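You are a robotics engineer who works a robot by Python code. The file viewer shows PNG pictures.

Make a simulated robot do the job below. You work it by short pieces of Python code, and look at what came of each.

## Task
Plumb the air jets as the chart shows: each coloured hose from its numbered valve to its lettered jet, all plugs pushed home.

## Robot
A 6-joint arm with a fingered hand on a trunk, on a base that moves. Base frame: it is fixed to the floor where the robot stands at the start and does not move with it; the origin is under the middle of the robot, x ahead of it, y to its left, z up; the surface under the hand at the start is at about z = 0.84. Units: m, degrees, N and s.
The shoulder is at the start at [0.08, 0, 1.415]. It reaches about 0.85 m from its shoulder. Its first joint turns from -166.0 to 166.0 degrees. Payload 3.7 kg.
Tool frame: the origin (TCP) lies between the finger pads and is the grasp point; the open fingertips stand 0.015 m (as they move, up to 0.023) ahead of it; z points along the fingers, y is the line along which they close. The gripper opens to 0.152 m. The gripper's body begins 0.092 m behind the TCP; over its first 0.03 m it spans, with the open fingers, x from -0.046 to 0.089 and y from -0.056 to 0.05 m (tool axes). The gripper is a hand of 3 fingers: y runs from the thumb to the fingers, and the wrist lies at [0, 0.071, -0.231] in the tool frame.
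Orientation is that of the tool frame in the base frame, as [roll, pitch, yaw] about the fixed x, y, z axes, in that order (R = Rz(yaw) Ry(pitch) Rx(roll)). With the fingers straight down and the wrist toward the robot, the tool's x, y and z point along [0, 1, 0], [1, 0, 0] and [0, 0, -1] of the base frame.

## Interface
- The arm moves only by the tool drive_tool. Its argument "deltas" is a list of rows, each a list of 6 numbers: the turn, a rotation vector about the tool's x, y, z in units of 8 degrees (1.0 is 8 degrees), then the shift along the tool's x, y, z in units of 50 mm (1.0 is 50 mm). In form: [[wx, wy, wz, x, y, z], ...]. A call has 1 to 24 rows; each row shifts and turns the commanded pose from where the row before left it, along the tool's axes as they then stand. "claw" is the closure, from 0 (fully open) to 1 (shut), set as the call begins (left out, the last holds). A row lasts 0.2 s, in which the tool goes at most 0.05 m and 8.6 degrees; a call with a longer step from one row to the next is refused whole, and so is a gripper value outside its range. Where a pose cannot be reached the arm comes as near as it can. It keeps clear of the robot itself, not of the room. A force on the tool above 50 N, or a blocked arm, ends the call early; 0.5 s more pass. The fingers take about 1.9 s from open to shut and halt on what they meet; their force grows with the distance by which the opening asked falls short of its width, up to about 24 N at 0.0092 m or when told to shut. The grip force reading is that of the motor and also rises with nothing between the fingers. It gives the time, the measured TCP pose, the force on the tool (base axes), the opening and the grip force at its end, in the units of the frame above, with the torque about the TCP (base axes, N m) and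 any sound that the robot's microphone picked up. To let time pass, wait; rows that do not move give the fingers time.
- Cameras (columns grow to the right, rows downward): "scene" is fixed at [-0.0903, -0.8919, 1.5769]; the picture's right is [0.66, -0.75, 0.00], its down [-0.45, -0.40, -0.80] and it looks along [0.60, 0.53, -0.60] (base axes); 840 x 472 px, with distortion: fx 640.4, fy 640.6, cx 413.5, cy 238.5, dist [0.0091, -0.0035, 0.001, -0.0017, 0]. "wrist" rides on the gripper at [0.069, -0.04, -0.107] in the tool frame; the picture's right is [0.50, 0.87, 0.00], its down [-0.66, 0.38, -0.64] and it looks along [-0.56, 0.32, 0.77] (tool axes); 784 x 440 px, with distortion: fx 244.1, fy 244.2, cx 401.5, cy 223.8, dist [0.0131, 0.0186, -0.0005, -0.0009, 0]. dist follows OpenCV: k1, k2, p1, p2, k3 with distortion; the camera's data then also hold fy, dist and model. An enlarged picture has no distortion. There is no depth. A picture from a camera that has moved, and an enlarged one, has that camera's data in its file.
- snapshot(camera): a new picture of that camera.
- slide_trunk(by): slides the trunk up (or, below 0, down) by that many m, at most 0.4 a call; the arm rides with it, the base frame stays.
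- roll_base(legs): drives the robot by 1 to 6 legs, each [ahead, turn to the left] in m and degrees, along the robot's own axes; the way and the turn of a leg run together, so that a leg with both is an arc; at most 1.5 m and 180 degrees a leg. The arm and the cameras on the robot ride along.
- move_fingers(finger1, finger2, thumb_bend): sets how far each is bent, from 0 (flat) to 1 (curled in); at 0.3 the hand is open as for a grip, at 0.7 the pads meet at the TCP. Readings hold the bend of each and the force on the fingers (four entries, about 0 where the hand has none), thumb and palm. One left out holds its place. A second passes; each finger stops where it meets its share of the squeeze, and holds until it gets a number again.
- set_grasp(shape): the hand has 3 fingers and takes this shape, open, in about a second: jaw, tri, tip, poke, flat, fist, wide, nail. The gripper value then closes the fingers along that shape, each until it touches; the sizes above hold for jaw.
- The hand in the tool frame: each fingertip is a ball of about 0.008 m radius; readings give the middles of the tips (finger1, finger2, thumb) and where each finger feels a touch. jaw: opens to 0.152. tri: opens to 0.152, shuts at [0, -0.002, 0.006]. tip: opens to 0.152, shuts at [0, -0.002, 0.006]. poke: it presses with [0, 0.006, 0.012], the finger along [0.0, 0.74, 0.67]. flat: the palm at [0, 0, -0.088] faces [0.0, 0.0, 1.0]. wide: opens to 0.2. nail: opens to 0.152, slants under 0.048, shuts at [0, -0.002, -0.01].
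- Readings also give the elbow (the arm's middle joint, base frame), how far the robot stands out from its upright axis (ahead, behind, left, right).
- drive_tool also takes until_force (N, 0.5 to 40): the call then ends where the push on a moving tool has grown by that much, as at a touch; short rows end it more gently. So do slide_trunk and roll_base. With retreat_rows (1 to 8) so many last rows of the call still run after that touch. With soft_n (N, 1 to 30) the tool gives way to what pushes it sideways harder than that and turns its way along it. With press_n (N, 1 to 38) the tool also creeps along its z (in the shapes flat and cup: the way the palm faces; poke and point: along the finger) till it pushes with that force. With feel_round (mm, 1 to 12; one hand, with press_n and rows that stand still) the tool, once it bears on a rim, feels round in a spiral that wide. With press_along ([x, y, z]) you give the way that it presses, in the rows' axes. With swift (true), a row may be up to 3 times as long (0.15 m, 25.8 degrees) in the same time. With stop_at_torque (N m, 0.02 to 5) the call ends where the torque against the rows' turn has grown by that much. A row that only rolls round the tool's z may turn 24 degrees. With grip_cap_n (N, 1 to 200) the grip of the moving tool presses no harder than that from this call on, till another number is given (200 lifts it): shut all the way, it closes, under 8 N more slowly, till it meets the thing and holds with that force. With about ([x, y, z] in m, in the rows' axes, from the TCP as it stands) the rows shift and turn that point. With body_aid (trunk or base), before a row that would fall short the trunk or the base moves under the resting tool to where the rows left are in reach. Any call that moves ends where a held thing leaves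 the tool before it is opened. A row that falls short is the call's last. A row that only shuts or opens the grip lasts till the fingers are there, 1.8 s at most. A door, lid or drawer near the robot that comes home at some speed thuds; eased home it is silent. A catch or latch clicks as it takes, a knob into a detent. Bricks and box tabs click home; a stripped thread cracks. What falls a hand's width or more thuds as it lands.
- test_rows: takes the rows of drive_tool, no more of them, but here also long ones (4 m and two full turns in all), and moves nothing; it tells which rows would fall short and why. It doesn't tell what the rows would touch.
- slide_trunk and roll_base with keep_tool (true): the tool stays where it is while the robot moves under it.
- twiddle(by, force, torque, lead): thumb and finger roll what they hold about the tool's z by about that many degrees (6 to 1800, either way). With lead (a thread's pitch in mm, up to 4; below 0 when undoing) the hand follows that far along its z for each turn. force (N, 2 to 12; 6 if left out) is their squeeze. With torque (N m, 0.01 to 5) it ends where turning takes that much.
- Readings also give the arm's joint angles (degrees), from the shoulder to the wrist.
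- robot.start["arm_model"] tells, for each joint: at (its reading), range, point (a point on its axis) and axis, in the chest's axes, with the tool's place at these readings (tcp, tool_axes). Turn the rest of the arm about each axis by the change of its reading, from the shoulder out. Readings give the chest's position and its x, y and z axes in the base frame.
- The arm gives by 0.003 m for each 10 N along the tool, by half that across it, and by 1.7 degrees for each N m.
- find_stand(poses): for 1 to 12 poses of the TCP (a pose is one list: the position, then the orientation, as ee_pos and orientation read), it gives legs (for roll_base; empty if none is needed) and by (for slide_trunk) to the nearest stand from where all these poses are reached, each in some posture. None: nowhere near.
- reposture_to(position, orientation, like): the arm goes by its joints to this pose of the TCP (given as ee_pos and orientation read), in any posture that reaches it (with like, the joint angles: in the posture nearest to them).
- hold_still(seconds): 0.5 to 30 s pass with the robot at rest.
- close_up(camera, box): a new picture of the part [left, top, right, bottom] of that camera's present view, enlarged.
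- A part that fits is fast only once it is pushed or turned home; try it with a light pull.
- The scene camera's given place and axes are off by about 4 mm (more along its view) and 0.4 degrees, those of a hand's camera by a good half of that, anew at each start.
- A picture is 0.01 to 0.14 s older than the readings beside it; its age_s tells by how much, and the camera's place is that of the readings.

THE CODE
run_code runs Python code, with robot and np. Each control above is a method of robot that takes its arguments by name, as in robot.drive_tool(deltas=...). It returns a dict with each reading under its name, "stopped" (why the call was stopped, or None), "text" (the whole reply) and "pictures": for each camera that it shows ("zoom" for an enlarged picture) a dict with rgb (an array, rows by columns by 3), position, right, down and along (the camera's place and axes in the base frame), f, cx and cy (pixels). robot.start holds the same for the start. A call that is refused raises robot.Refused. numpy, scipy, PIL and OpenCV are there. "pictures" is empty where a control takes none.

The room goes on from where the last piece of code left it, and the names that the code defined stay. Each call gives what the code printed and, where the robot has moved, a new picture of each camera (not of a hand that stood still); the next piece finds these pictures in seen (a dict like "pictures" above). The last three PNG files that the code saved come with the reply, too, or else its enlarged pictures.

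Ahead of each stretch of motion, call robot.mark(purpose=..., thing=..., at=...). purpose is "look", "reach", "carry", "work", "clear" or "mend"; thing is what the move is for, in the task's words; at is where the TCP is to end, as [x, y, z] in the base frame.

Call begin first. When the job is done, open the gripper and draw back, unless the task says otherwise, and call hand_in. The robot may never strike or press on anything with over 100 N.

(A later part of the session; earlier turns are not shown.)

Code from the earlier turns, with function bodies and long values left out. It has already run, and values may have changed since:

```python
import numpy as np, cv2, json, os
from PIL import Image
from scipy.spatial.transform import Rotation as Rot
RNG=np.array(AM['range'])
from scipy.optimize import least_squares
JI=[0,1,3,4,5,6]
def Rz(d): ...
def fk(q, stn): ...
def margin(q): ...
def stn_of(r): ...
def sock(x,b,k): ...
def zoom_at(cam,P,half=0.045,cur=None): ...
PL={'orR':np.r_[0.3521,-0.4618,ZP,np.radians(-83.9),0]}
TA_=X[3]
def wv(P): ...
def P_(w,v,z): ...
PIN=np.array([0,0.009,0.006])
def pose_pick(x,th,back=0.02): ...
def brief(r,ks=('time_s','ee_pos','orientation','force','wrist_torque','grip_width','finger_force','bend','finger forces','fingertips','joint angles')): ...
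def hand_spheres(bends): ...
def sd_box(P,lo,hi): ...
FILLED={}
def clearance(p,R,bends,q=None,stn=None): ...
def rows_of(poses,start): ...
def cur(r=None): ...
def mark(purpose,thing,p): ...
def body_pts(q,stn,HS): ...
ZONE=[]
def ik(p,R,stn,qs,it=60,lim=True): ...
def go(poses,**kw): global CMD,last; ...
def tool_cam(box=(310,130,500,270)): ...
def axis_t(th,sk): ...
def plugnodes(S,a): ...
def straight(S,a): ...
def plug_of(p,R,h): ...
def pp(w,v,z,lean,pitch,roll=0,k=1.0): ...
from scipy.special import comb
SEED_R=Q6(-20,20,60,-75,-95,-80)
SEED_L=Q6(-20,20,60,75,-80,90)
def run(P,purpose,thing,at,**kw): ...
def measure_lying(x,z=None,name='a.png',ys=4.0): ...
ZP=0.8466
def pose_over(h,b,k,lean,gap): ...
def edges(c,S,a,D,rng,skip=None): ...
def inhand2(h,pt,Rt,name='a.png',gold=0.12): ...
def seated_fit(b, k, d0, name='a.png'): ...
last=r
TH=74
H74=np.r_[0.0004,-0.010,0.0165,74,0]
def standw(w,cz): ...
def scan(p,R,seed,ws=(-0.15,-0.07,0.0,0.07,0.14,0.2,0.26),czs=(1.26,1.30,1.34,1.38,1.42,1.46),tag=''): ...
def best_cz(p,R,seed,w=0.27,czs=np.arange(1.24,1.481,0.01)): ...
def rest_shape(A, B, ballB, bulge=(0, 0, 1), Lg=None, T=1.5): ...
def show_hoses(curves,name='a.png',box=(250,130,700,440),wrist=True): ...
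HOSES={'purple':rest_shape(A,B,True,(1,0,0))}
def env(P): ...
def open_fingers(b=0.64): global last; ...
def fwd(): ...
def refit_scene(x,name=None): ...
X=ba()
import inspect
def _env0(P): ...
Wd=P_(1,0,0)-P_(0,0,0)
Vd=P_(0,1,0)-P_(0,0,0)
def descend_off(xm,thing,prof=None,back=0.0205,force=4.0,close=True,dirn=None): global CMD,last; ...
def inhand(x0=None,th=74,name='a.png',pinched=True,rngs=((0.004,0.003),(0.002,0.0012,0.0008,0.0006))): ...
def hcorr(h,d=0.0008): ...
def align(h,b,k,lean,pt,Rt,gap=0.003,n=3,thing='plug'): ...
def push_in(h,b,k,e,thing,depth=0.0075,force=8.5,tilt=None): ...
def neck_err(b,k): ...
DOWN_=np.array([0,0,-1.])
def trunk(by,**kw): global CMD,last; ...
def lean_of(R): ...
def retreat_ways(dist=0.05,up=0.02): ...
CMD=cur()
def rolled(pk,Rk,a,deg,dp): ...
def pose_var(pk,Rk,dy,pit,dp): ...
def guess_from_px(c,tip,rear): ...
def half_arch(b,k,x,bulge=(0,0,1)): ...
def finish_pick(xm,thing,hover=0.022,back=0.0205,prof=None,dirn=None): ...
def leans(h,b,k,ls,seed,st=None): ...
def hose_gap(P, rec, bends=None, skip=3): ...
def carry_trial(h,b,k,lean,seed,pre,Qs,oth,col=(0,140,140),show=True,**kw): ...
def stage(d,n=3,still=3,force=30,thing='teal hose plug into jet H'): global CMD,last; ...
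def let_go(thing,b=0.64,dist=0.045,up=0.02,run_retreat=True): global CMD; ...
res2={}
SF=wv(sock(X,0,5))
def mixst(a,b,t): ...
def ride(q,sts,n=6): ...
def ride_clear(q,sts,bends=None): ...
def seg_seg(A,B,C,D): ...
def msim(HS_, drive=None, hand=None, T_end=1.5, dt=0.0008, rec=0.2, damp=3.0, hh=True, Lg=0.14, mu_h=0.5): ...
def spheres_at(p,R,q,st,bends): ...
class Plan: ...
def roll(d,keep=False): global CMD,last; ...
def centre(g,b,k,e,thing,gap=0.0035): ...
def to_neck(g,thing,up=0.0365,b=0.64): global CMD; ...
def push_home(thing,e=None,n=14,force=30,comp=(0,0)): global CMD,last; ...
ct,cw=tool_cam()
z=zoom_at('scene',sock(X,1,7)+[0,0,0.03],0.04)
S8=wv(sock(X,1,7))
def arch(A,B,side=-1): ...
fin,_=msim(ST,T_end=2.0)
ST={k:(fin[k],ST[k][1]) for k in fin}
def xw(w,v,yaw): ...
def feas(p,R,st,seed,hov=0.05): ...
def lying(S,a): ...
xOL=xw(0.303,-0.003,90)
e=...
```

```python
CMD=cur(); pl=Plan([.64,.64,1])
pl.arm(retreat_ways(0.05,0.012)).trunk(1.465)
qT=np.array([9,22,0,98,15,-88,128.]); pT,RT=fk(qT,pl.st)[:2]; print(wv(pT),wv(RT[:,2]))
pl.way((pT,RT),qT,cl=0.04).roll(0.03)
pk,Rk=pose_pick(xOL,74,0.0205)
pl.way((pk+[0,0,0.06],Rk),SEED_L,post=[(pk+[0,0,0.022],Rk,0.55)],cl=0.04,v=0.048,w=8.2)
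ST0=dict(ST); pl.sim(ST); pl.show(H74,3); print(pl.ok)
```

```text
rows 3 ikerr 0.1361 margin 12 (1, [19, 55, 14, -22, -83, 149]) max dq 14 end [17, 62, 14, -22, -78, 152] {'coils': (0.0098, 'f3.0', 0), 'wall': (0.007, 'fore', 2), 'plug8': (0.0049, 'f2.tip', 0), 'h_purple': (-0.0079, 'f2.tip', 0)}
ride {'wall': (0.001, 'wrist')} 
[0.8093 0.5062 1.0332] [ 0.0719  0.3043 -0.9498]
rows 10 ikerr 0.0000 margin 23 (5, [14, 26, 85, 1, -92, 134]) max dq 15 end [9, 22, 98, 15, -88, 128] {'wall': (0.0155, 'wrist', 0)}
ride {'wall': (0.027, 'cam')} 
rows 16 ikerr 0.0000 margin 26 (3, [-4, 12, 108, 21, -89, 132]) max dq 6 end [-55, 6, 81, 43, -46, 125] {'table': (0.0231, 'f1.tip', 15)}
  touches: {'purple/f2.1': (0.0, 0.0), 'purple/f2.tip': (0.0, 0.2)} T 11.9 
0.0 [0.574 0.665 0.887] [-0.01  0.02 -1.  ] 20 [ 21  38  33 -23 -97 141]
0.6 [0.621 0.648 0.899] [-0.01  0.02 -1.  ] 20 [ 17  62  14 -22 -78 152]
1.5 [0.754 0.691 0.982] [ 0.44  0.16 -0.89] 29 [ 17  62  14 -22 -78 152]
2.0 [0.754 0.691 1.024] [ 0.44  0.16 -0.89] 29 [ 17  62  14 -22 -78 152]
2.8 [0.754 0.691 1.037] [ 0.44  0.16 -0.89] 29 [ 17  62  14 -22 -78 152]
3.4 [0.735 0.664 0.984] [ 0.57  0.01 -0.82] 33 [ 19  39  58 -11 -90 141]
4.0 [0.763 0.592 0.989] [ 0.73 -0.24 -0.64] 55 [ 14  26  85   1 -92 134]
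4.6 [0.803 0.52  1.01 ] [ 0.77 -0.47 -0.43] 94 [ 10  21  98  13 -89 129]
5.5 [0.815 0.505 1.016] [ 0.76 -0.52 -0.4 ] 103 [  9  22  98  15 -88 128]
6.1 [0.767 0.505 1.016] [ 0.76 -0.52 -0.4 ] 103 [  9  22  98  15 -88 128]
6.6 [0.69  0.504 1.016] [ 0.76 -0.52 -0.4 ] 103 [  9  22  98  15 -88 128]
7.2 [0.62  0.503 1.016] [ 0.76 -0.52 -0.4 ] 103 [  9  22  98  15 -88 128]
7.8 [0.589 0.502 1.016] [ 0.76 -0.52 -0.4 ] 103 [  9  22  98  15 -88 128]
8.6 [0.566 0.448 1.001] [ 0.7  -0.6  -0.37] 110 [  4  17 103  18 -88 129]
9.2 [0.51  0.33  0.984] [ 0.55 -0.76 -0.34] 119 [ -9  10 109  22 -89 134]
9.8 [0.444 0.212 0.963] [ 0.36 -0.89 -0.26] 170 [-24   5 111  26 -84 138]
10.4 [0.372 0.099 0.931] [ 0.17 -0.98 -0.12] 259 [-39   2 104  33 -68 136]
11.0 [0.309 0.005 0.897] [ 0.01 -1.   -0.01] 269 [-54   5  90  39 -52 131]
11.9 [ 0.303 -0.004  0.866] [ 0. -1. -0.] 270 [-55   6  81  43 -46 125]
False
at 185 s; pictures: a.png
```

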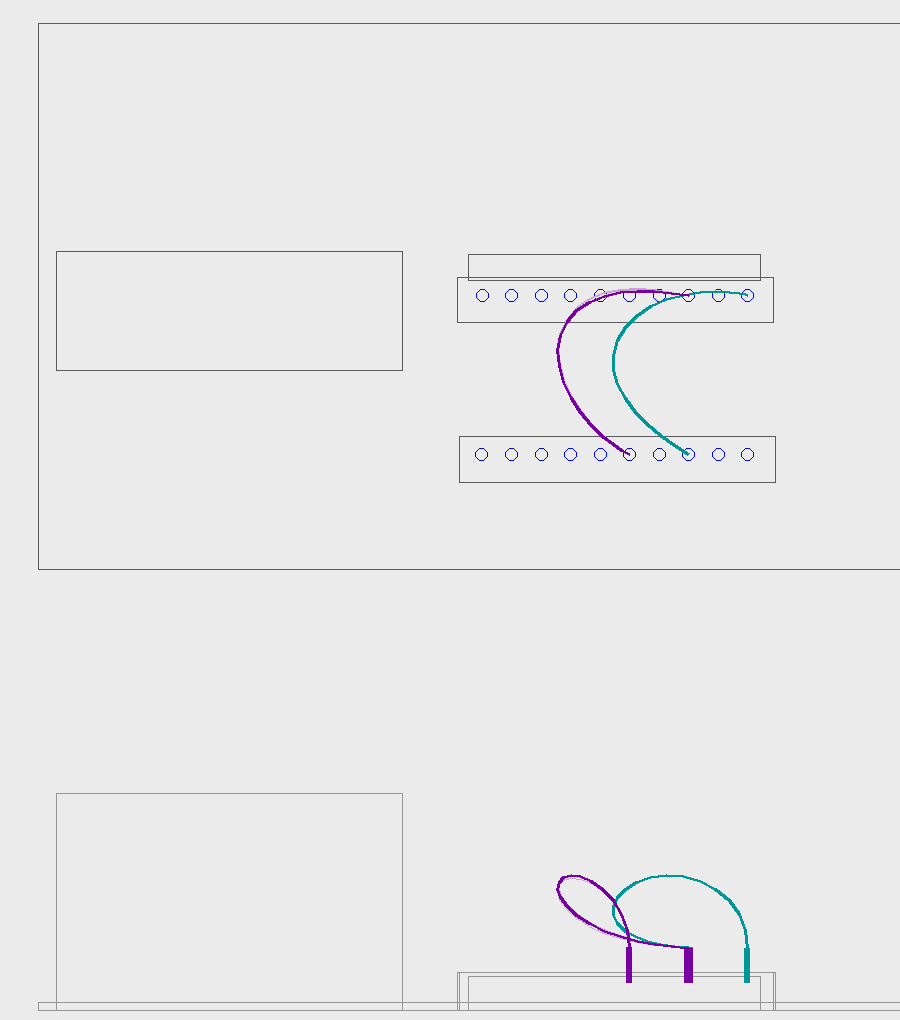

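```python
def far_retreat(dist=0.05,up=0.022,pit=16):
    p,R=CMD; hz=-R[:,2].copy(); hz[2]=0; hz/=np.linalg.norm(hz); a=pose_var(p,R,0,-pit*0.25,hz*0.014+[0,0,0.006]); b=pose_var(p,R,0,-pit,hz*dist+[0,0,up]); return [a+(0.5,),b]
def plan_back():
    pl=Plan([.64,.64,1]); qT=np.array([7,17,0,108,15,-92,132.]); pT,RT=fk(qT,pl.st)[:2]; print(wv(pT),wv(RT[:,2]))
    pl.way((pT,RT),qT,pre=far_retreat(),cl=0.04,v=0.048,w=8.2).trunk(1.465).roll(0.03)
    pl.way((pk+[0,0,0.06],Rk),SEED_L,post=[(pk+[0,0,0.022],Rk,0.55)],cl=0.04,v=0.048,w=8.2); return pl
pl=plan_back(); pl.sim(ST); pl.show(H74,3); print(pl.ok)
```

```text
[0.7762 0.4818 0.9727] [ 0.0755  0.2801 -0.957 ]
rows 12 ikerr 0.0000 margin 9 (3, [18, 32, 66, -11, -106, 137]) max dq 9 end [7, 17, 108, 15, -92, 132] {'coils': (0.0101, 'f3.0', 0), 'plug8': (0.0033, 'f2.tip', 0), 'h_purple': (-0.006, 'f2.tip', 0)}
ride {} 
ride {} 
rows 15 ikerr 0.0000 margin 24 (0, [5, 15, 109, 16, -91, 132]) max dq 5 end [-55, 6, 81, 43, -46, 125] {'table': (0.0231, 'f1.tip', 14)}
  touches: {'purple/f2.1': (0.0, 0.0), 'purple/f2.tip': (0.0, 0.3)} T 11.0 
0.0 [0.574 0.665 0.887] [-0.01  0.02 -1.  ] 20 [ 21  38  33 -23 -97 141]
0.6 [0.624 0.645 0.906] [ 0.23 -0.06 -0.97] 21 [  20   33   58  -15 -105  137]
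1.2 [0.696 0.593 0.92 ] [ 0.51 -0.21 -0.84] 32 [  15   29   79   -3 -105  136]
1.8 [0.748 0.533 0.934] [ 0.7  -0.38 -0.61] 57 [  10   22   97    7 -100  134]
2.4 [0.785 0.48  0.956] [ 0.76 -0.52 -0.38] 105 [  7  17 108  15 -92 132]
3.3 [0.785 0.48  0.969] [ 0.76 -0.52 -0.38] 105 [  7  17 108  15 -92 132]
3.8 [0.785 0.48  1.011] [ 0.76 -0.52 -0.38] 105 [  7  17 108  15 -92 132]
4.6 [0.785 0.48  1.024] [ 0.76 -0.52 -0.38] 105 [  7  17 108  15 -92 132]
5.2 [0.754 0.48  1.024] [ 0.76 -0.52 -0.38] 105 [  7  17 108  15 -92 132]
5.8 [0.684 0.479 1.024] [ 0.76 -0.52 -0.38] 105 [  7  17 108  15 -92 132]
6.3 [0.608 0.478 1.024] [ 0.76 -0.52 -0.38] 105 [  7  17 108  15 -92 132]
6.9 [0.56  0.477 1.024] [ 0.76 -0.52 -0.38] 105 [  7  17 108  15 -92 132]
7.7 [0.548 0.454 1.016] [ 0.74 -0.56 -0.37] 108 [  5  15 109  16 -91 132]
8.3 [0.503 0.336 0.976] [ 0.59 -0.74 -0.32] 127 [ -8   7 111  21 -86 134]
8.9 [0.446 0.216 0.943] [ 0.4  -0.89 -0.23] 191 [-23   2 109  27 -77 136]
9.5 [0.379 0.103 0.919] [ 0.2  -0.97 -0.12] 252 [-39   1 102  32 -65 135]
10.1 [0.31  0.005 0.897] [ 0.02 -1.   -0.01] 269 [-54   5  90  38 -52 131]
11.0 [ 0.303 -0.004  0.866] [ 0. -1. -0.] 270 [-55   6  81  43 -46 125]
True
at 185 s; pictures: a.png
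```

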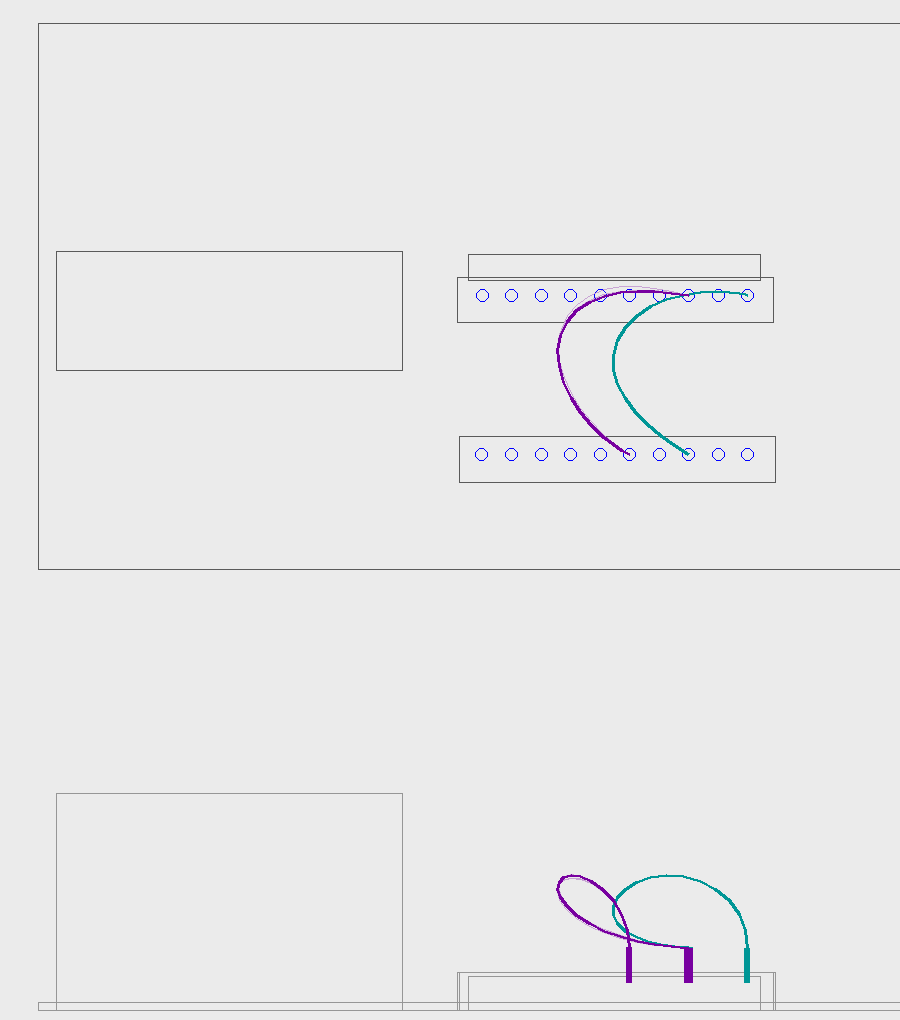

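```python
def hypo(st,p,R,seed,bends=(0.68,0.68,1.0)):
    s=Plan(list(bends)); s.st=tuple(map(float,st)); s.pose=(p,R); s.q=ik(p,R,s.st,seed,lim=False)[0]; s.fr=[(0,p,R,s.q,s.st)]; return s
def opt_way(qa,qb,stn,bends,cl=0.04,n=20,zmin=None,init=None,via=(),deg=4,mgn=10,ret_q=False):
    HS=hand_spheres(bends)[0]; HS=HS[[0,3,6,9,10,13,16,19,20,23,26,29,30,31,32,33,34]]; ts=np.linspace(0,1,n+1)[:,None]
    Bz=np.hstack([comb(deg,i)*ts**i*(1-ts)**(deg-i) for i in range(deg+1)]); Rb=Rz(stn[2]); at=axis_t(TH,0)
    def dist(A,rad):
        d=np.min(list(env(A).values()),0)
        for lo,hi in ZONE: d=np.minimum(d,sd_box(wv(A),lo,hi))
        m=(np.arange(len(A))%(len(HS)+8))<len(HS)
        Lc=(A-[stn[0],stn[1],0])@Rb; dc=sd_box(Lc,[-0.25,-0.1,0],[-0.055,0.1,1.7])
        return np.where(m,np.minimum(d,dc-0.03),d)-rad
    def Qs(x):
        c=np.zeros((deg-1,7)); c[:,JI]=x.reshape(deg-1,6); return Bz@np.vstack([qa,c,qb])
    da=dist(*body_pts(qa,stn,HS)[2:]); db=dist(*body_pts(qb,stn,HS)[2:])
    need=np.minimum(cl,np.minimum(da+ts*0.25,db+(1-ts)*0.25))
    mg=np.minimum(mgn,np.minimum(margin(qa)+ts*40,margin(qb)+(1-ts)*40))
    def res(x):
        Q=Qs(x); B=[body_pts(q,stn,HS) for q in Q]; P=np.array([b[0] for b in B]); Rs=np.array([b[1] for b in B])
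        d=dist(np.vstack([b[2] for b in B]),np.concatenate([b[3] for b in B])).reshape(n+1,-1)
        rot=Rot.from_matrix(Rs[1:]@Rs[:-1].transpose(0,2,1)).as_rotvec()
        r=[(np.diff(P,axis=0)/0.045).ravel(),(np.degrees(rot)/8).ravel(),(np.diff(Q,axis=0)/18).ravel(),(np.maximum(need-d,0)/0.004).ravel(),
           (np.maximum(mg-(Q-RNG[:,0]),0)[:,JI]/1.0).ravel(),(np.maximum(mg-(RNG[:,1]-Q),0)[:,JI]/1.0).ravel(),np.maximum(np.minimum(28,np.minimum(qa[3]+ts[:,0]*80,qb[3]+(1-ts[:,0])*80))-Q[:,3],0)/2,np.maximum(Q[:,5]+15,0)/3]
        if zmin is not None: r.append(np.maximum(np.minimum(zmin,np.minimum(P[0,2]+ts[:,0]*0.6,P[-1,2]+(1-ts[:,0])*0.6))-P[:,2],0)/0.005)
        for v in via:
            i=int(round(v[0]*n))
            if v[1] is not None: r.append((wv(P[i]+Rs[i]@PIN)-v[1])/v[2])
            if len(v)>3 and v[3] is not None: r.append((wv(Rs[i]@at)-v[3])/v[4])
            if len(v)>5: r.append((wv(Rs[i][:,2])-v[5])/v[6])
        return np.concatenate(r)
    x0=np.concatenate([(qa+(qb-qa)*i/deg)[JI] for i in range(1,deg)])
    if init is not None: x0=x0+np.tile(init,deg-1)
    s=least_squares(res,x0,x_scale=10,max_nfev=40,ftol=1e-3)
    return Qs(s.x) if ret_q else [fk(q,stn)[:2] for q in Qs(s.x)[1:]]
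def _way(s,goal,seed,pre=(),post=(),cl=0.035,via=(),zmin=None,mgn=8,init=None,deg=4,n=20,**kw):
    qb,e=ik(goal[0],goal[1],s.st,seed,lim=False); assert e<1e-3 and margin(qb)>0,(np.round(qb),e); qa=s.q
    for w_ in pre: qa=ik(w_[0],w_[1],s.st,qa,lim=False)[0]
    W=opt_way(qa,qb,s.st,s.bends,cl=cl,via=via,zmin=zmin,mgn=mgn,init=init,deg=deg,n=n); W[-1]=goal[:2]; return s.arm(list(pre)+W+list(post),**kw)
Plan.way=_way
SJ=np.array([85,0,0,80,36,-77,-94.])
ST1=dict(ST); ST1['orange']=(lying([0.303,0.496,0],[0,1,0]),(0,0)); ST1['red']=(lying([0.281,0.669,0],[0,1,0]),(0,0)); print(ST1['orange'][0][-3:])
def orange_turn(p2,h):
    p,R=p2.pose; ph,Rh=pose_over(h,0,8,185,0.011)
    vias=[(0.2,[0.31,0.02,1.14],0.01),(0.42,[0.345,0.12,1.345],0.005),(0.62,[0.34,0.33,1.24],0.01),(0.82,[0.345,0.56,1.06],0.015)]
    p2.way((ph+[0,0,0.035]-Wd*0.005,Rh),SJ,pre=[(p+[0,0,0.03],R,0.7)],post=[(ph,Rh,0.5)],via=vias,deg=7,n=30,v=0.042); return p2
p2=orange_turn(hypo(standw(0.03,1.465),pk,Rk,SEED_L),H74); fin=p2.sim(ST1,'orange',1,H74); p2.show(H74,2); print(p2.ok,fin['orange'][:3])
```

```text
[[ 0.303   0.03    0.8463]
 [ 0.303   0.008   0.8463]
 [ 0.303  -0.013   0.8433]]
rows 39 ikerr 0.0000 margin 7 (28, [78, -30, 115, 74, -108, -69]) max dq 11 end [79, 5, 75, 35, -79, -91] {'table': (0.0202, 'f2.tip', 0), 'plugH': (0.0171, 'f1.tip', 38), 'h_teal': (0.0189, 'f1.tip', 38)}
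  touches: {'orange/f3.tip': (0.0, 0.4), 'orange/body': (0.1, 0.1), 'orange/f1.0': (0.1, 0.2), 'orange/f3.1': (0.1, 0.1), 'orange/f1.tip': (0.1, 9.8), 'orange/f1.1': (0.2, 0.2), 'orange/f2.1': (3.0, 3.2), 'orange/f2.tip': (3.2, 6.6), 'purple/orange': (6.9, 9.8)} T 8.3 
0.0 [ 0.303 -0.004  0.844] [ 0. -1. -0.] 270 [-55   7  75  47 -42 120]
0.4 [ 0.306 -0.007  0.886] [-0.03 -1.    0.04] 262 [-55   4  86  43 -46 124]
0.8 [ 0.307 -0.009  0.945] [-0.13 -0.98  0.15] 246 [-56  -2 101  44 -46 114]
1.2 [0.303 0.003 1.007] [-0.25 -0.94  0.22] 238 [-57  -9 114  46 -44 102]
1.6 [0.303 0.005 1.078] [-0.37 -0.89  0.26] 235 [-57 -13 124  50 -43  89]
2.0 [ 0.306 -0.001  1.156] [-0.48 -0.83  0.28] 234 [-57 -13 130  55 -43  75]
2.4 [ 0.311 -0.003  1.23 ] [-0.57 -0.78  0.26] 235 [-54 -12 134  63 -45  60]
2.8 [0.317 0.008 1.294] [-0.64 -0.74  0.2 ] 236 [-49 -10 137  72 -50  43]
3.2 [0.325 0.041 1.334] [-0.66 -0.74  0.08] 237 [-40 -11 139  82 -57  24]
3.6 [0.335 0.101 1.342] [-0.59 -0.8  -0.06] 236 [-25 -15 139  91 -68   5]
4.0 [0.342 0.172 1.323] [-0.42 -0.89 -0.19] 232 [ -5 -23 139  97 -80 -13]
4.4 [0.345 0.235 1.29 ] [-0.18 -0.94 -0.29] 223 [ 16 -30 136  98 -91 -29]
4.8 [0.351 0.286 1.252] [ 0.08 -0.92 -0.38] 213 [ 37 -35 132  95 -99 -42]
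5.2 [0.363 0.338 1.205] [ 0.29 -0.83 -0.48] 202 [  56  -36  126   88 -105  -54]
5.6 [0.374 0.4   1.149] [ 0.43 -0.68 -0.6 ] 194 [  72  -33  119   79 -108  -65]
6.0 [0.375 0.468 1.096] [ 0.45 -0.53 -0.72] 188 [  82  -27  112   70 -108  -73]
6.4 [0.367 0.539 1.05 ] [ 0.39 -0.38 -0.84] 186 [  88  -18  105   61 -106  -79]
6.8 [0.362 0.611 1.009] [ 0.25 -0.24 -0.94] 186 [  87   -8   98   50 -102  -83]
7.2 [0.373 0.674 0.959] [ 0.07 -0.07 -1.  ] 186 [ 82   0  90  38 -92 -86]
7.6 [0.38  0.698 0.913] [ 0. -0. -1.] 185 [ 79   4  79  34 -81 -90]
8.3 [0.381 0.698 0.902] [-0.  0. -1.] 185 [ 79   5  75  35 -79 -91]
True [[0.4068 0.2347 0.8458]
 [0.409  0.2556 0.8463]
 [0.4113 0.2775 0.8468]]
at 185 s; pictures: a.png
```

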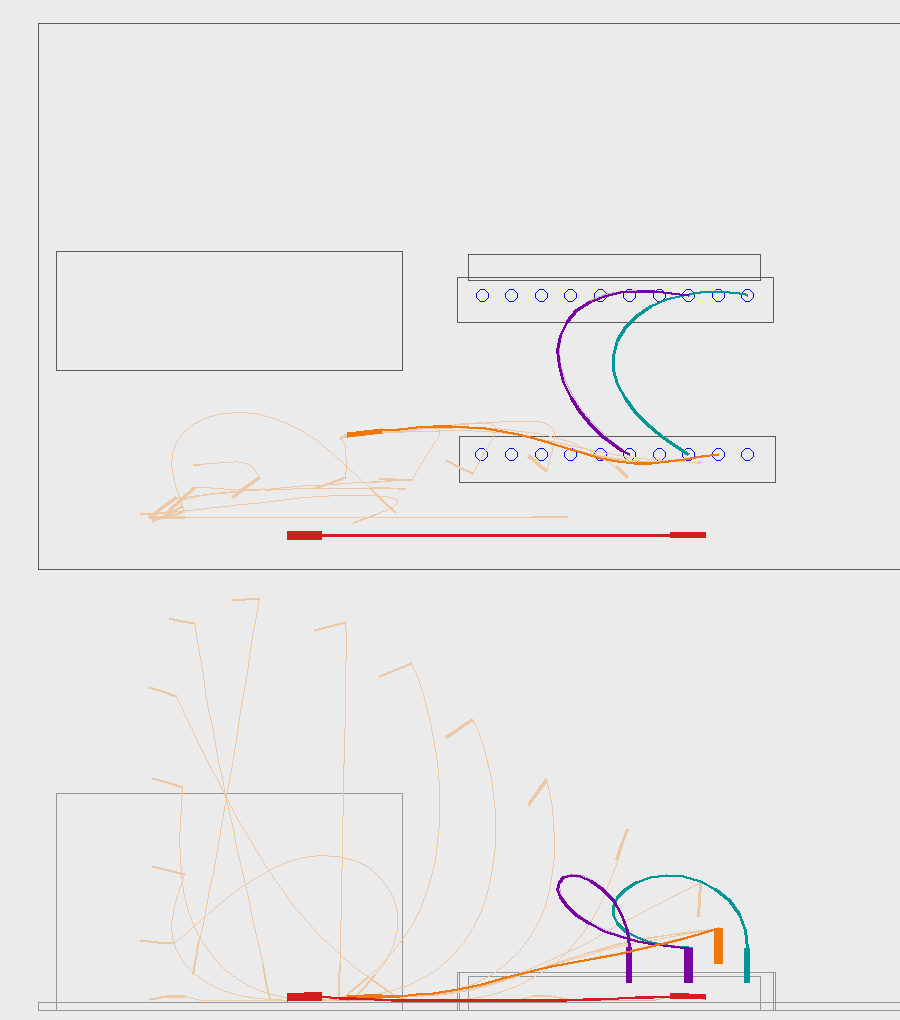

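```python
src=inspect.getsource(msim).replace("    if hand: th=","    if drive: KK=KK+(Q[idx]-KK[0])[None]*np.clip(1-tt/0.4,0,1)[:,None,None]\n    if hand: th=")
MSRC=src; exec(src)
def orange_turn(p2,h,za=1.33,va=0.12,wa=0.335,v=0.04):
    p,R=p2.pose; ph,Rh=pose_over(h,0,8,185,0.011)
    vias=[(0.2,[0.305,0.02,1.14],0.006),(0.42,[wa,va,za],0.003),(0.62,[0.325,0.33,1.22],0.006),(0.82,[0.335,0.56,1.05],0.01)]
    p2.way((ph+[0,0,0.035]-Wd*0.008,Rh),SJ,pre=[(p+[0,0,0.03],R,0.7)],post=[(ph,Rh,0.5)],via=vias,deg=7,n=30,v=v); return p2
ims=[]
for za in (1.31,1.335):
    p2=orange_turn(hypo(standw(0.03,1.465),pk,Rk,SEED_L),H74,za=za); fin=p2.sim(ST1,'orange',1,H74,every=2); print(p2.ok,fin['orange'][[0,2]]); print(np.round([c[0] for c in p2.rec['orange'][8:34]],3).tolist())
    ims.append(np.array(Image.open('a.png'))[330:])
Image.fromarray(np.hstack(ims)).save('a.png')
```

```text
rows 40 ikerr 0.0000 margin 7 (28, [81, -32, 107, 79, -108, -79]) max dq 12 end [79, 5, 75, 35, -79, -91] {'table': (0.0196, 'f2.tip', 0), 'plugH': (0.0171, 'f1.tip', 39), 'h_teal': (0.0189, 'f1.tip', 39)}
  touches: {'orange/f2.1': (2.9, 3.3), 'orange/f2.tip': (3.1, 6.5), 'orange/f1.tip': (5.9, 10.0), 'teal/orange': (7.9, 8.0)} T 8.5 
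True [[0.3293 0.2317 0.8449]
 [0.3311 0.2746 0.8477]]
[[0.303, 0.434, 0.844], [0.303, 0.409, 0.843], [0.304, 0.37, 0.843], [0.305, 0.338, 0.843], [0.306, 0.307, 0.843], [0.308, 0.267, 0.843], [0.31, 0.229, 0.843], [0.312, 0.199, 0.843], [0.316, 0.174, 0.843], [0.319, 0.166, 0.843], [0.319, 0.166, 0.843], [0.319, 0.166, 0.843], [0.319, 0.166, 0.843], [0.319, 0.166, 0.843], [0.319, 0.166, 0.843], [0.319, 0.166, 0.843], [0.319, 0.166, 0.843], [0.319, 0.166, 0.843], [0.319, 0.166, 0.843], [0.319, 0.166, 0.843], [0.319, 0.166, 0.843], [0.318, 0.166, 0.844], [0.315, 0.167, 0.846], [0.319, 0.165, 0.846], [0.322, 0.165, 0.846], [0.325, 0.17, 0.845]]
rows 41 ikerr 0.0000 margin 7 (29, [82, -31, 104, 79, -108, -80]) max dq 11 end [79, 5, 75, 35, -79, -91] {'table': (0.0194, 'f2.tip', 0), 'plugH': (0.0171, 'f1.tip', 40), 'h_teal': (0.0189, 'f1.tip', 40)}
  touches: {'orange/f2.1': (3.0, 3.3), 'orange/f2.tip': (3.2, 6.6), 'orange/f1.tip': (6.4, 10.2), 'purple/orange': (7.8, 10.2), 'teal/orange': (8.2, 10.2)} T 8.7 
True [[0.3852 0.2325 0.8433]
 [0.383  0.2741 0.8539]]
[[0.303, 0.44, 0.845], [0.303, 0.417, 0.843], [0.304, 0.379, 0.843], [0.305, 0.343, 0.843], [0.306, 0.31, 0.843], [0.308, 0.265, 0.843], [0.311, 0.216, 0.843], [0.315, 0.163, 0.843], [0.323, 0.091, 0.847], [0.342, 0.03, 0.859], [0.36, 0.027, 0.867], [0.371, 0.075, 0.862], [0.381, 0.142, 0.85], [0.385, 0.176, 0.843], [0.385, 0.176, 0.843], [0.385, 0.176, 0.843], [0.385, 0.176, 0.843], [0.385, 0.176, 0.843], [0.385, 0.176, 0.843], [0.385, 0.176, 0.843], [0.385, 0.176, 0.843], [0.385, 0.176, 0.843], [0.386, 0.176, 0.846], [0.383, 0.176, 0.846], [0.382, 0.176, 0.846], [0.388, 0.175, 0.846]]
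at 185 s; pictures: a.png
```

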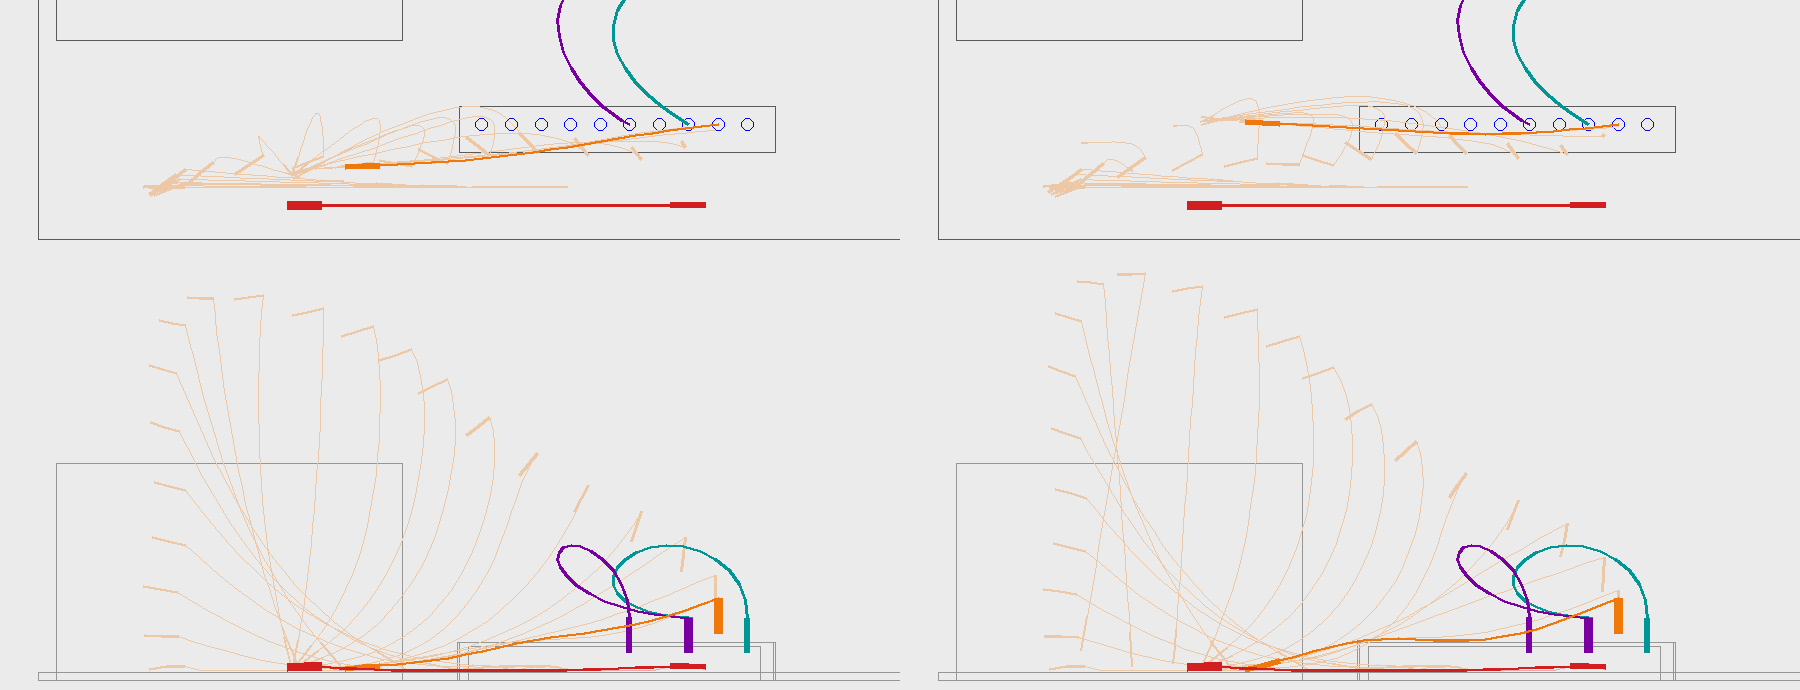

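```python
P=pl.steps[0][1]; run(P,'clear','purple hose plug in valve 8',P[-1][0]); WS2=robot.snapshot(camera='wrist')['pictures']['wrist']
mark('reach','orange hose plug',pk); trunk(1.465-stn_of(last)[3]); r=roll(pl.steps[2][1]/1.03)
```

```text
err mm [1.4 1.  2.6] deg [ 0.2  -0.07  0.16]
stopped: None | time_s 188.3 | ee_pos [0.823, -0.3985, 0.9753] | force [0.1, 0.3, -0.4] | wrist_torque [0.0, -0.01, 0.0] | bend [0.64, 0.64, 1.0] | finger forces [0.0, 0.0, 0.0, 0.1, 0.0, 0.0] | joint angles [6.9, 17.5, 0.0, 107.9, 15.2, -92.3, 132.2] | chest position [0.3001, -0.3817, 1.3967]
   extra: {"joints allow a turn about the tool's z of": [40.0, -40.0]}
stopped: None | time_s 189.7 | ee_pos [0.8246, -0.3992, 1.0431] | force [0.2, 0.1, 0.1] | joint angles [7.0, 17.4, 0.0, 107.7, 15.3, -92.2, 132.2] | chest position [0.3004, -0.3827, 1.4648]
stopped: None | time_s 192.0 | ee_pos [0.6002, -0.4184, 1.0438] | force [-0.1, -0.1, 0.6] | finger forces [0.1, 0.1, 0.1, 0.0, 0.0, 0.0] | robot x, y, heading [0.0753, -0.4051, 5.3] | chest position [0.0768, -0.4023, 1.4656]
  base w,v [0.0351 0.4081] heading 5.1
at 192 s; pictures: scene, wrist
```

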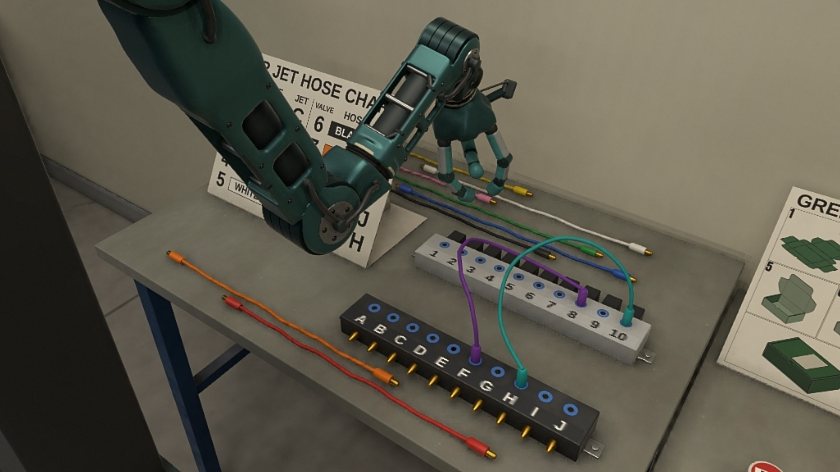

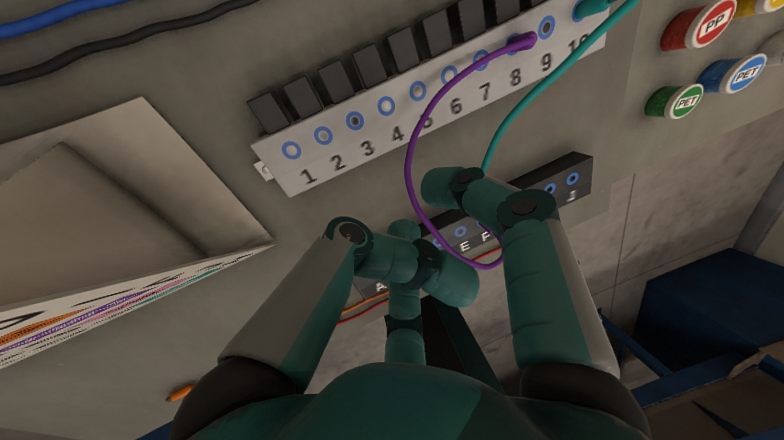

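```python
xOL=refit_scene(xOL); pk,Rk=pose_pick(xOL,74,0.0205)
pl=Plan(); pl.way((pk+[0,0,0.06],Rk),SEED_L,post=[(pk+[0,0,0.022],Rk,0.55)],cl=0.04,v=0.048,w=8.2); assert pl.ok
run(pl.steps[0][1],'reach','orange hose plug',pk)
xm=measure_lying(xOL,name='b.png'); assert np.linalg.norm(xm[:3]-xOL[:3])<0.006
descend_off(xm,'orange hose plug',back=0.020); h=inhand(H74)
```

```text
scene: [ 0.3025 -0.0003  0.8466] yaw 89.7 [89] 0.051
rows 15 ikerr 0.0000 margin 23 (0, [5, 16, 109, 16, -92, 133]) max dq 6 end [-56, 5, 82, 42, -45, 126] {'table': (0.0231, 'f1.tip', 14)}
  err mm [1.7 0.5 1.6] deg [-0.2  -0.02 -0.32]
stopped: None | time_s 195.4 | ee_pos [0.3039, 0.0184, 0.8804] | force [0.4, -0.3, 0.0] | wrist_torque [0.02, 0.03, 0.02] | bend [0.64, 0.64, 1.0] | finger forces [0.0, 0.0, 0.0, 0.0, 0.1, 0.0] | joint angles [-55.7, 5.0, 0.0, 82.5, 41.4, -45.1, 126.9] | chest position [0.0773, -0.402, 1.4656]
   extra: {"joints allow a turn about the tool's z of": [20.0, -320.0]}
plug [0.3019 0.0011 0.8486] yaw 90.2 shift mm [-0.5 -1.5  2. ] [96] 0.071
delta mm [ -1.3   2.7 -21.4]
  err mm [ 2.7 -0.7  6. ] deg [-0.09 -0.11 -0.32]
stopped: stopped in row 10: the force on the tool changed by as much as was asked; the commanded pose now lies on the row's line, as far along as the tool got | time_s 198.0 | ee_pos [0.3039, 0.0144, 0.8601] | force [0.1, -0.7, 1.6] | wrist_torque [-0.02, -0.01, -0.02] | bend [0.64, 0.64, 1.0] | finger forces [0.8, 1.2, 0.0, 0.0, 0.1, 0.0] | joint angles [-55.3, 5.0, 0.0, 78.0, 45.0, -42.1, 122.0] | chest position [0.077, -0.4024, 1.4656]
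   extra: {'touch': [[0.0128, 0.0135, 0.016], [-0.0135, 0.0132, 0.0162], None], "joints allow a turn about the tool's z of": [20.0, -320.0], 'stopped in row 10': "the force on the tool changed by as much as was asked; the commanded pose now lies on the row's line, as far along as the tool got"}
  above pick height mm 0.3 lateral [1.1 3.1]
stopped: None | time_s 199.1 | ee_pos [0.3033, 0.0136, 0.8584] | force [0.1, 0.3, -0.4] | bend [0.68, 0.67, 1.0] | finger forces [5.5, 5.9, 0.0, 0.1, 0.0, 0.1] | fingertips [[0.0122, 0.0072, 0.0049], [-0.0116, 0.0072, 0.0052], [0.0005, 0.0291, -0.0403]]
   extra: {'mean force': [-0.3, -0.04, 0.4], 'touch': [[0.0067, 0.0075, 0.0083], [-0.0067, 0.0077, 0.0071], None]}
stopped: None | time_s 200.1 | ee_pos [0.3033, 0.0136, 0.8585] | force [0.3, 0.4, 0.5] | bend [0.68, 0.68, 1.0] | finger forces [9.9, 10.2, 0.0, 0.0, 0.1, 0.0] | fingertips [[0.0122, 0.0072, 0.0049], [-0.0119, 0.007, 0.0039], [0.0005, 0.0291, -0.0403]]
   extra: {'mean force': [-0.25, -0.04, 0.15], 'touch': [[0.0068, 0.0067, 0.0073], [-0.0074, 0.0071, 0.0067], None]}
in hand: shoulder [ 0.0007 -0.0136  0.0139] theta 75.2 skew 0.0 pinch back 0.0238 x 0.0006 out 0.0019 [98] med 0.094 tipmid 0.0001
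at 200 s; pictures: scene, wrist, b.png, a.png
```

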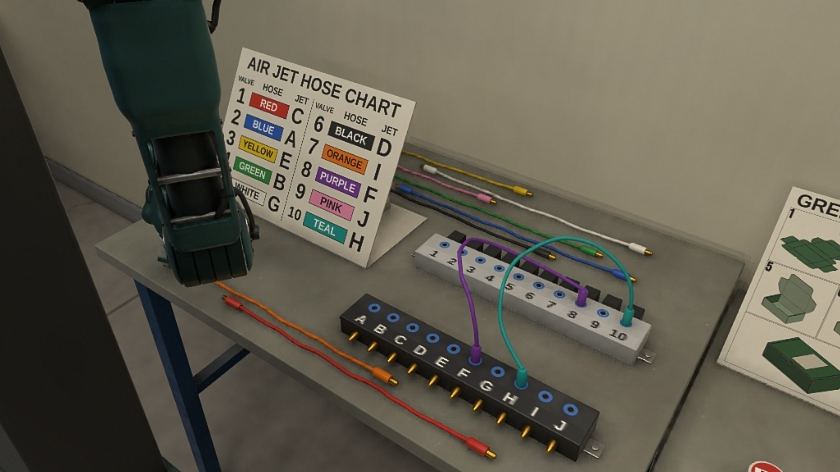

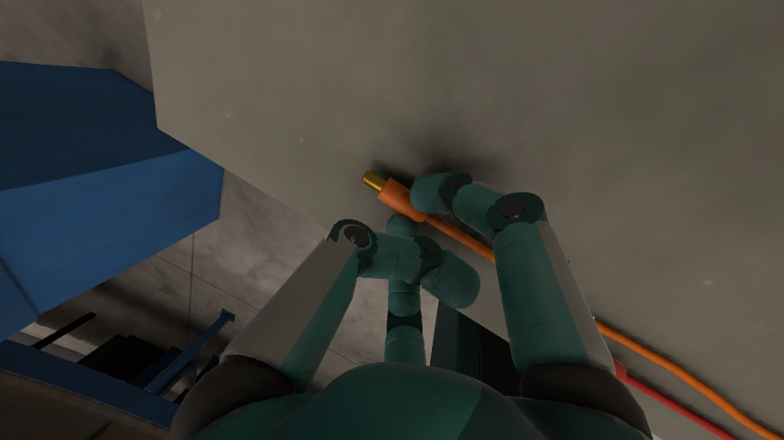

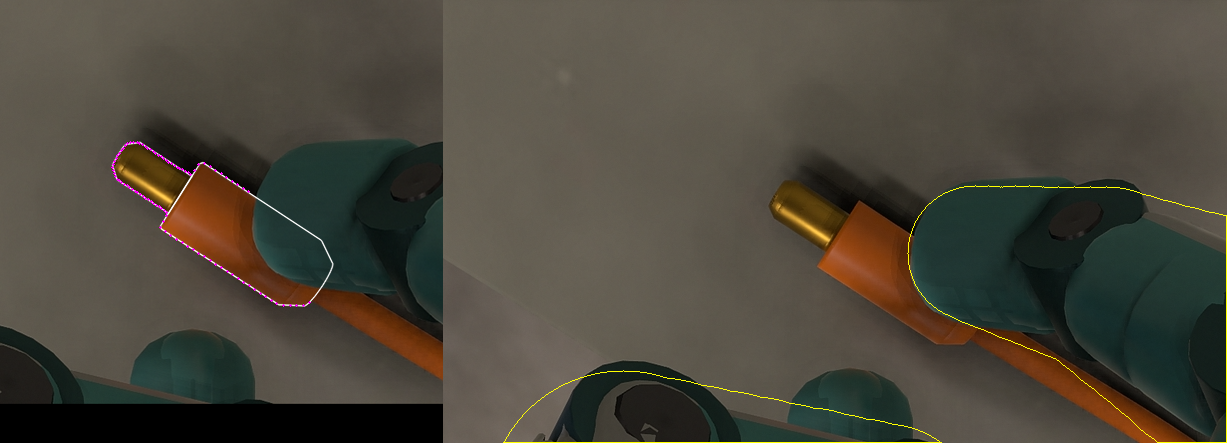

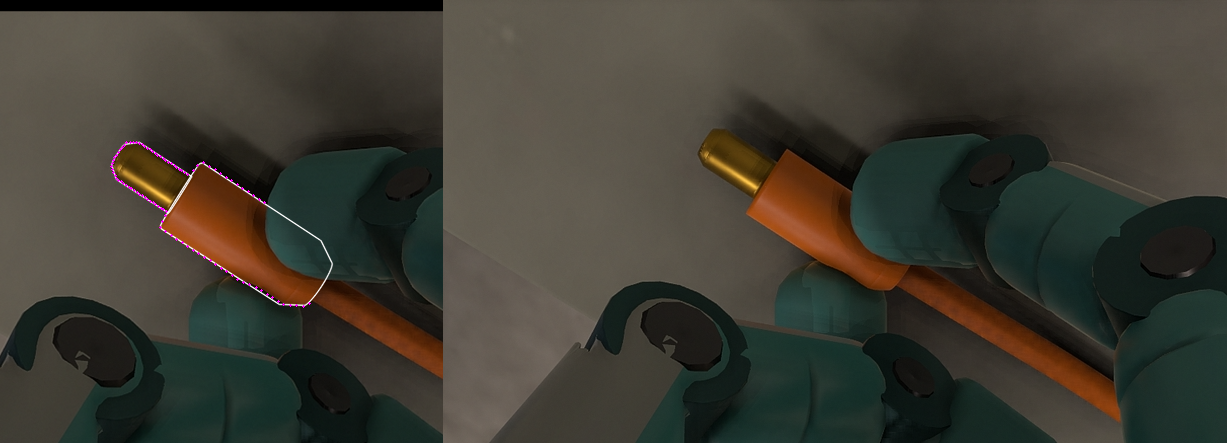

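```python
p2=orange_turn(Plan(),h,za=1.308); fin=p2.sim(ST1,'orange',1,h,every=2); print(p2.ok,fin['orange'][[0,2]])
PO=p2.steps[0][1]; zs=[plug_of(p,R,h)[0] for p,R in PO]; ia=int(np.argmax([z[2] for z in zs])); print(len(PO),ia,zs[ia],zs[ia+2])
print(robot.test_rows(deltas=rows_of(PO[:24],CMD))['text'])
pe=pose_over(h,0,8,185,-0.013)[0]
if p2.ok and abs(fin['orange'][0][0]-0.33)<0.02:
    run(PO[:ia+2],'carry','orange hose plug to jet I',pe)
```

```text
rows 41 ikerr 0.0000 margin 7 (29, [83, -31, 104, 79, -108, -82]) max dq 12 end [80, 4, 75, 36, -79, -92] {'table': (0.0209, 'f2.tip', 0), 'jets': (0.0249, 'f3.0', 40), 'plugH': (0.0178, 'f1.tip', 40), 'h_teal': (0.0192, 'f1.tip', 40)}
  touches: {'orange/f2.tip': (2.8, 7.0), 'orange/f2.1': (4.1, 6.0), 'orange/f1.tip': (6.9, 10.2), 'purple/orange': (7.2, 10.2)} T 8.7 
True [[0.3342 0.2316 0.8444]
 [0.335  0.2744 0.8482]]
41 16 [0.3155 0.0609 1.3076] [0.3245 0.126  1.2993]
would fall short: row 19, 20, 21, 22, 23, 24 (row 19: the arm would meet the robot's body; short by 0.021 m and 4.0 degrees; another posture of the arm reaches the last pose; with body_aid the robot looks for a place from which the rows are in reach)
fingertips at the last pose, as now bent (base frame): [[0.347, -0.256, 1.251], [0.364, -0.261, 1.235], [0.332, -0.299, 1.226]]
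  err mm [ 1.1 -1.5 -0.7] deg [0.03 0.02 0.3 ]
stopped: None | time_s 204.3 | ee_pos [0.3343, -0.0778, 1.3022] | force [-0.1, -0.7, -0.8] | wrist_torque [0.0, 0.02, -0.03] | bend [0.69, 0.69, 1.0] | finger forces [8.7, 8.2, 0.0, 0.1, 0.1, 0.0] | joint angles [-29.9, -20.5, 0.0, 138.7, 87.1, -64.3, 2.5] | chest position [0.0773, -0.402, 1.4656]
   extra: {'touch': [[0.0057, 0.0074, 0.0066], [-0.0058, 0.0081, 0.0073], None], "joints allow a turn about the tool's z of": [80.0, -30.0]}
at 204 s; pictures: scene, wrist, a.png
```

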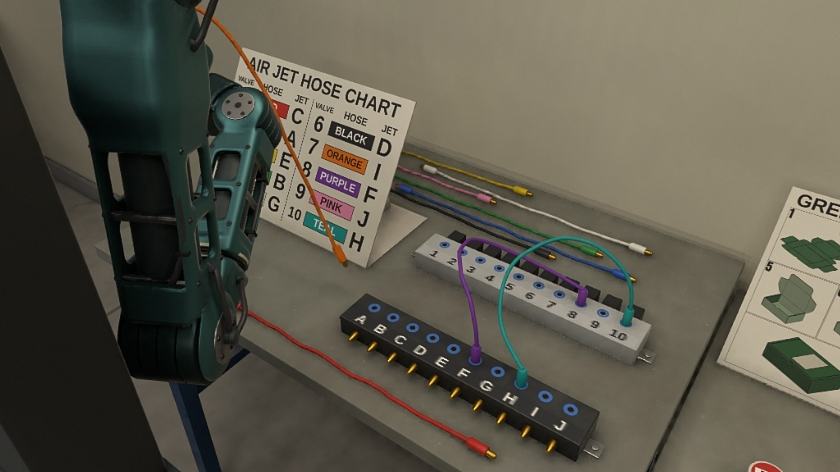

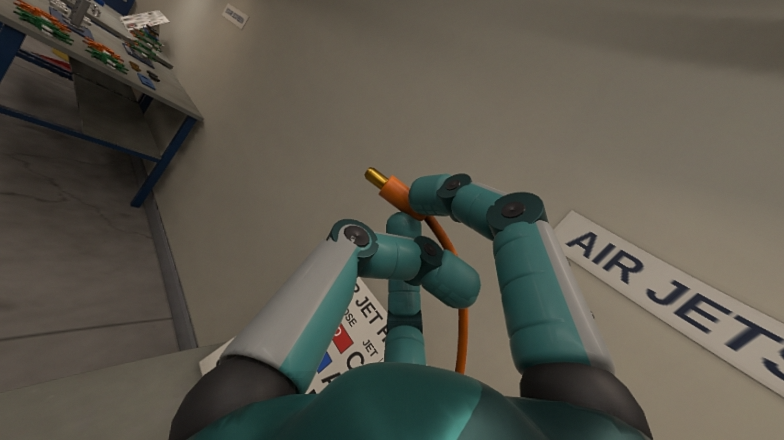

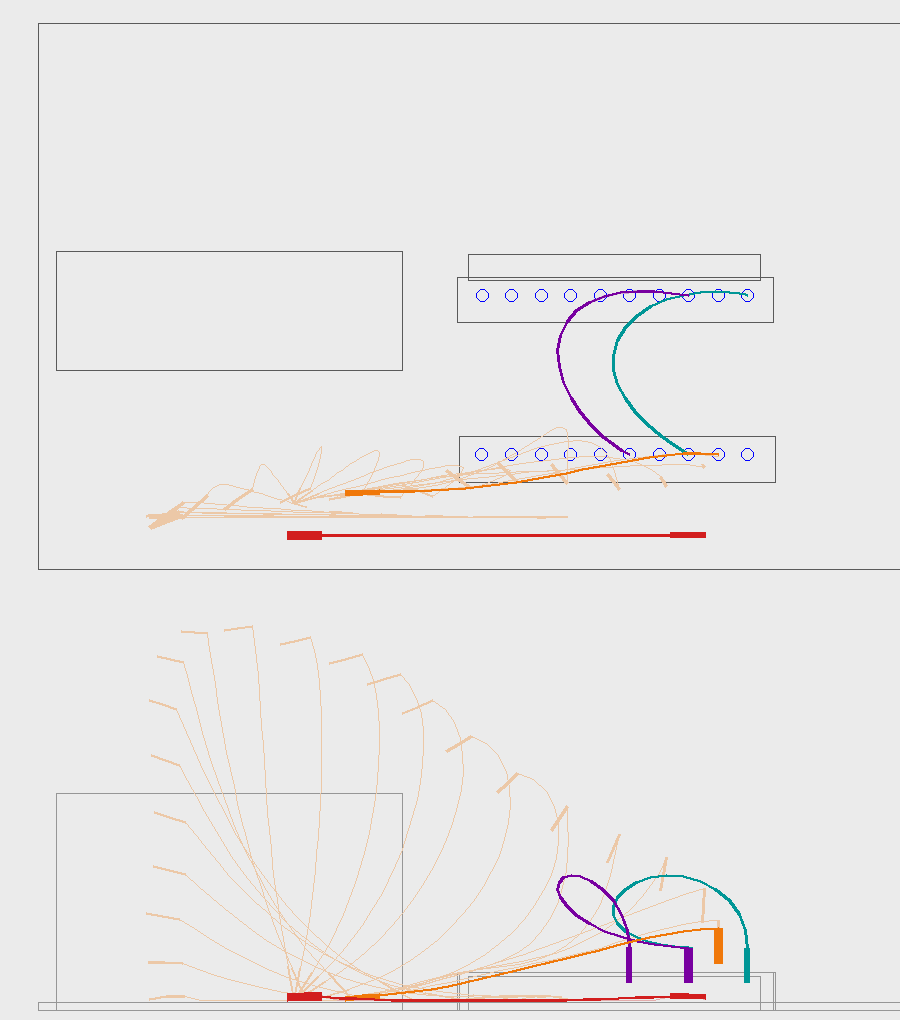

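```python
s1=robot.snapshot(camera='scene'); print(s1.get('time_s'))
# the stiff end of orange is the held one: put it first
QO=ST1['orange'][0][::-1].copy(); STo=dict(ST); STo['orange']=(QO,(0,0))
pr=hypo(stn_of(last),p2.fr[0][1],p2.fr[0][2],SEED_L); pr.fr=p2.fr[:ia+3]
fin=pr.sim(STo,'orange',0,h,png='b.png',T_end=2.0); print(np.round(fin['orange'][[2,8,14,22,24]],3))
show_hoses([(fin['orange'],(255,255,0))],box=(100,0,560,400))
h=inhand(h,name='c.png')
```

```text
None
  touches: {} T 3.6 max moment 0.0668
[[0.338 0.115 1.309]
 [0.386 0.179 1.218]
 [0.394 0.191 1.088]
 [0.396 0.193 0.914]
 [0.396 0.194 0.871]]
in hand: shoulder [ 0.002  -0.0126  0.0171] theta 70.7 skew 3.5 pinch back 0.0241 x 0.0005 out 0.0034 [95] med 0.075 tipmid 0.0002
at 210 s; pictures: b.png, a.png, c.png
```

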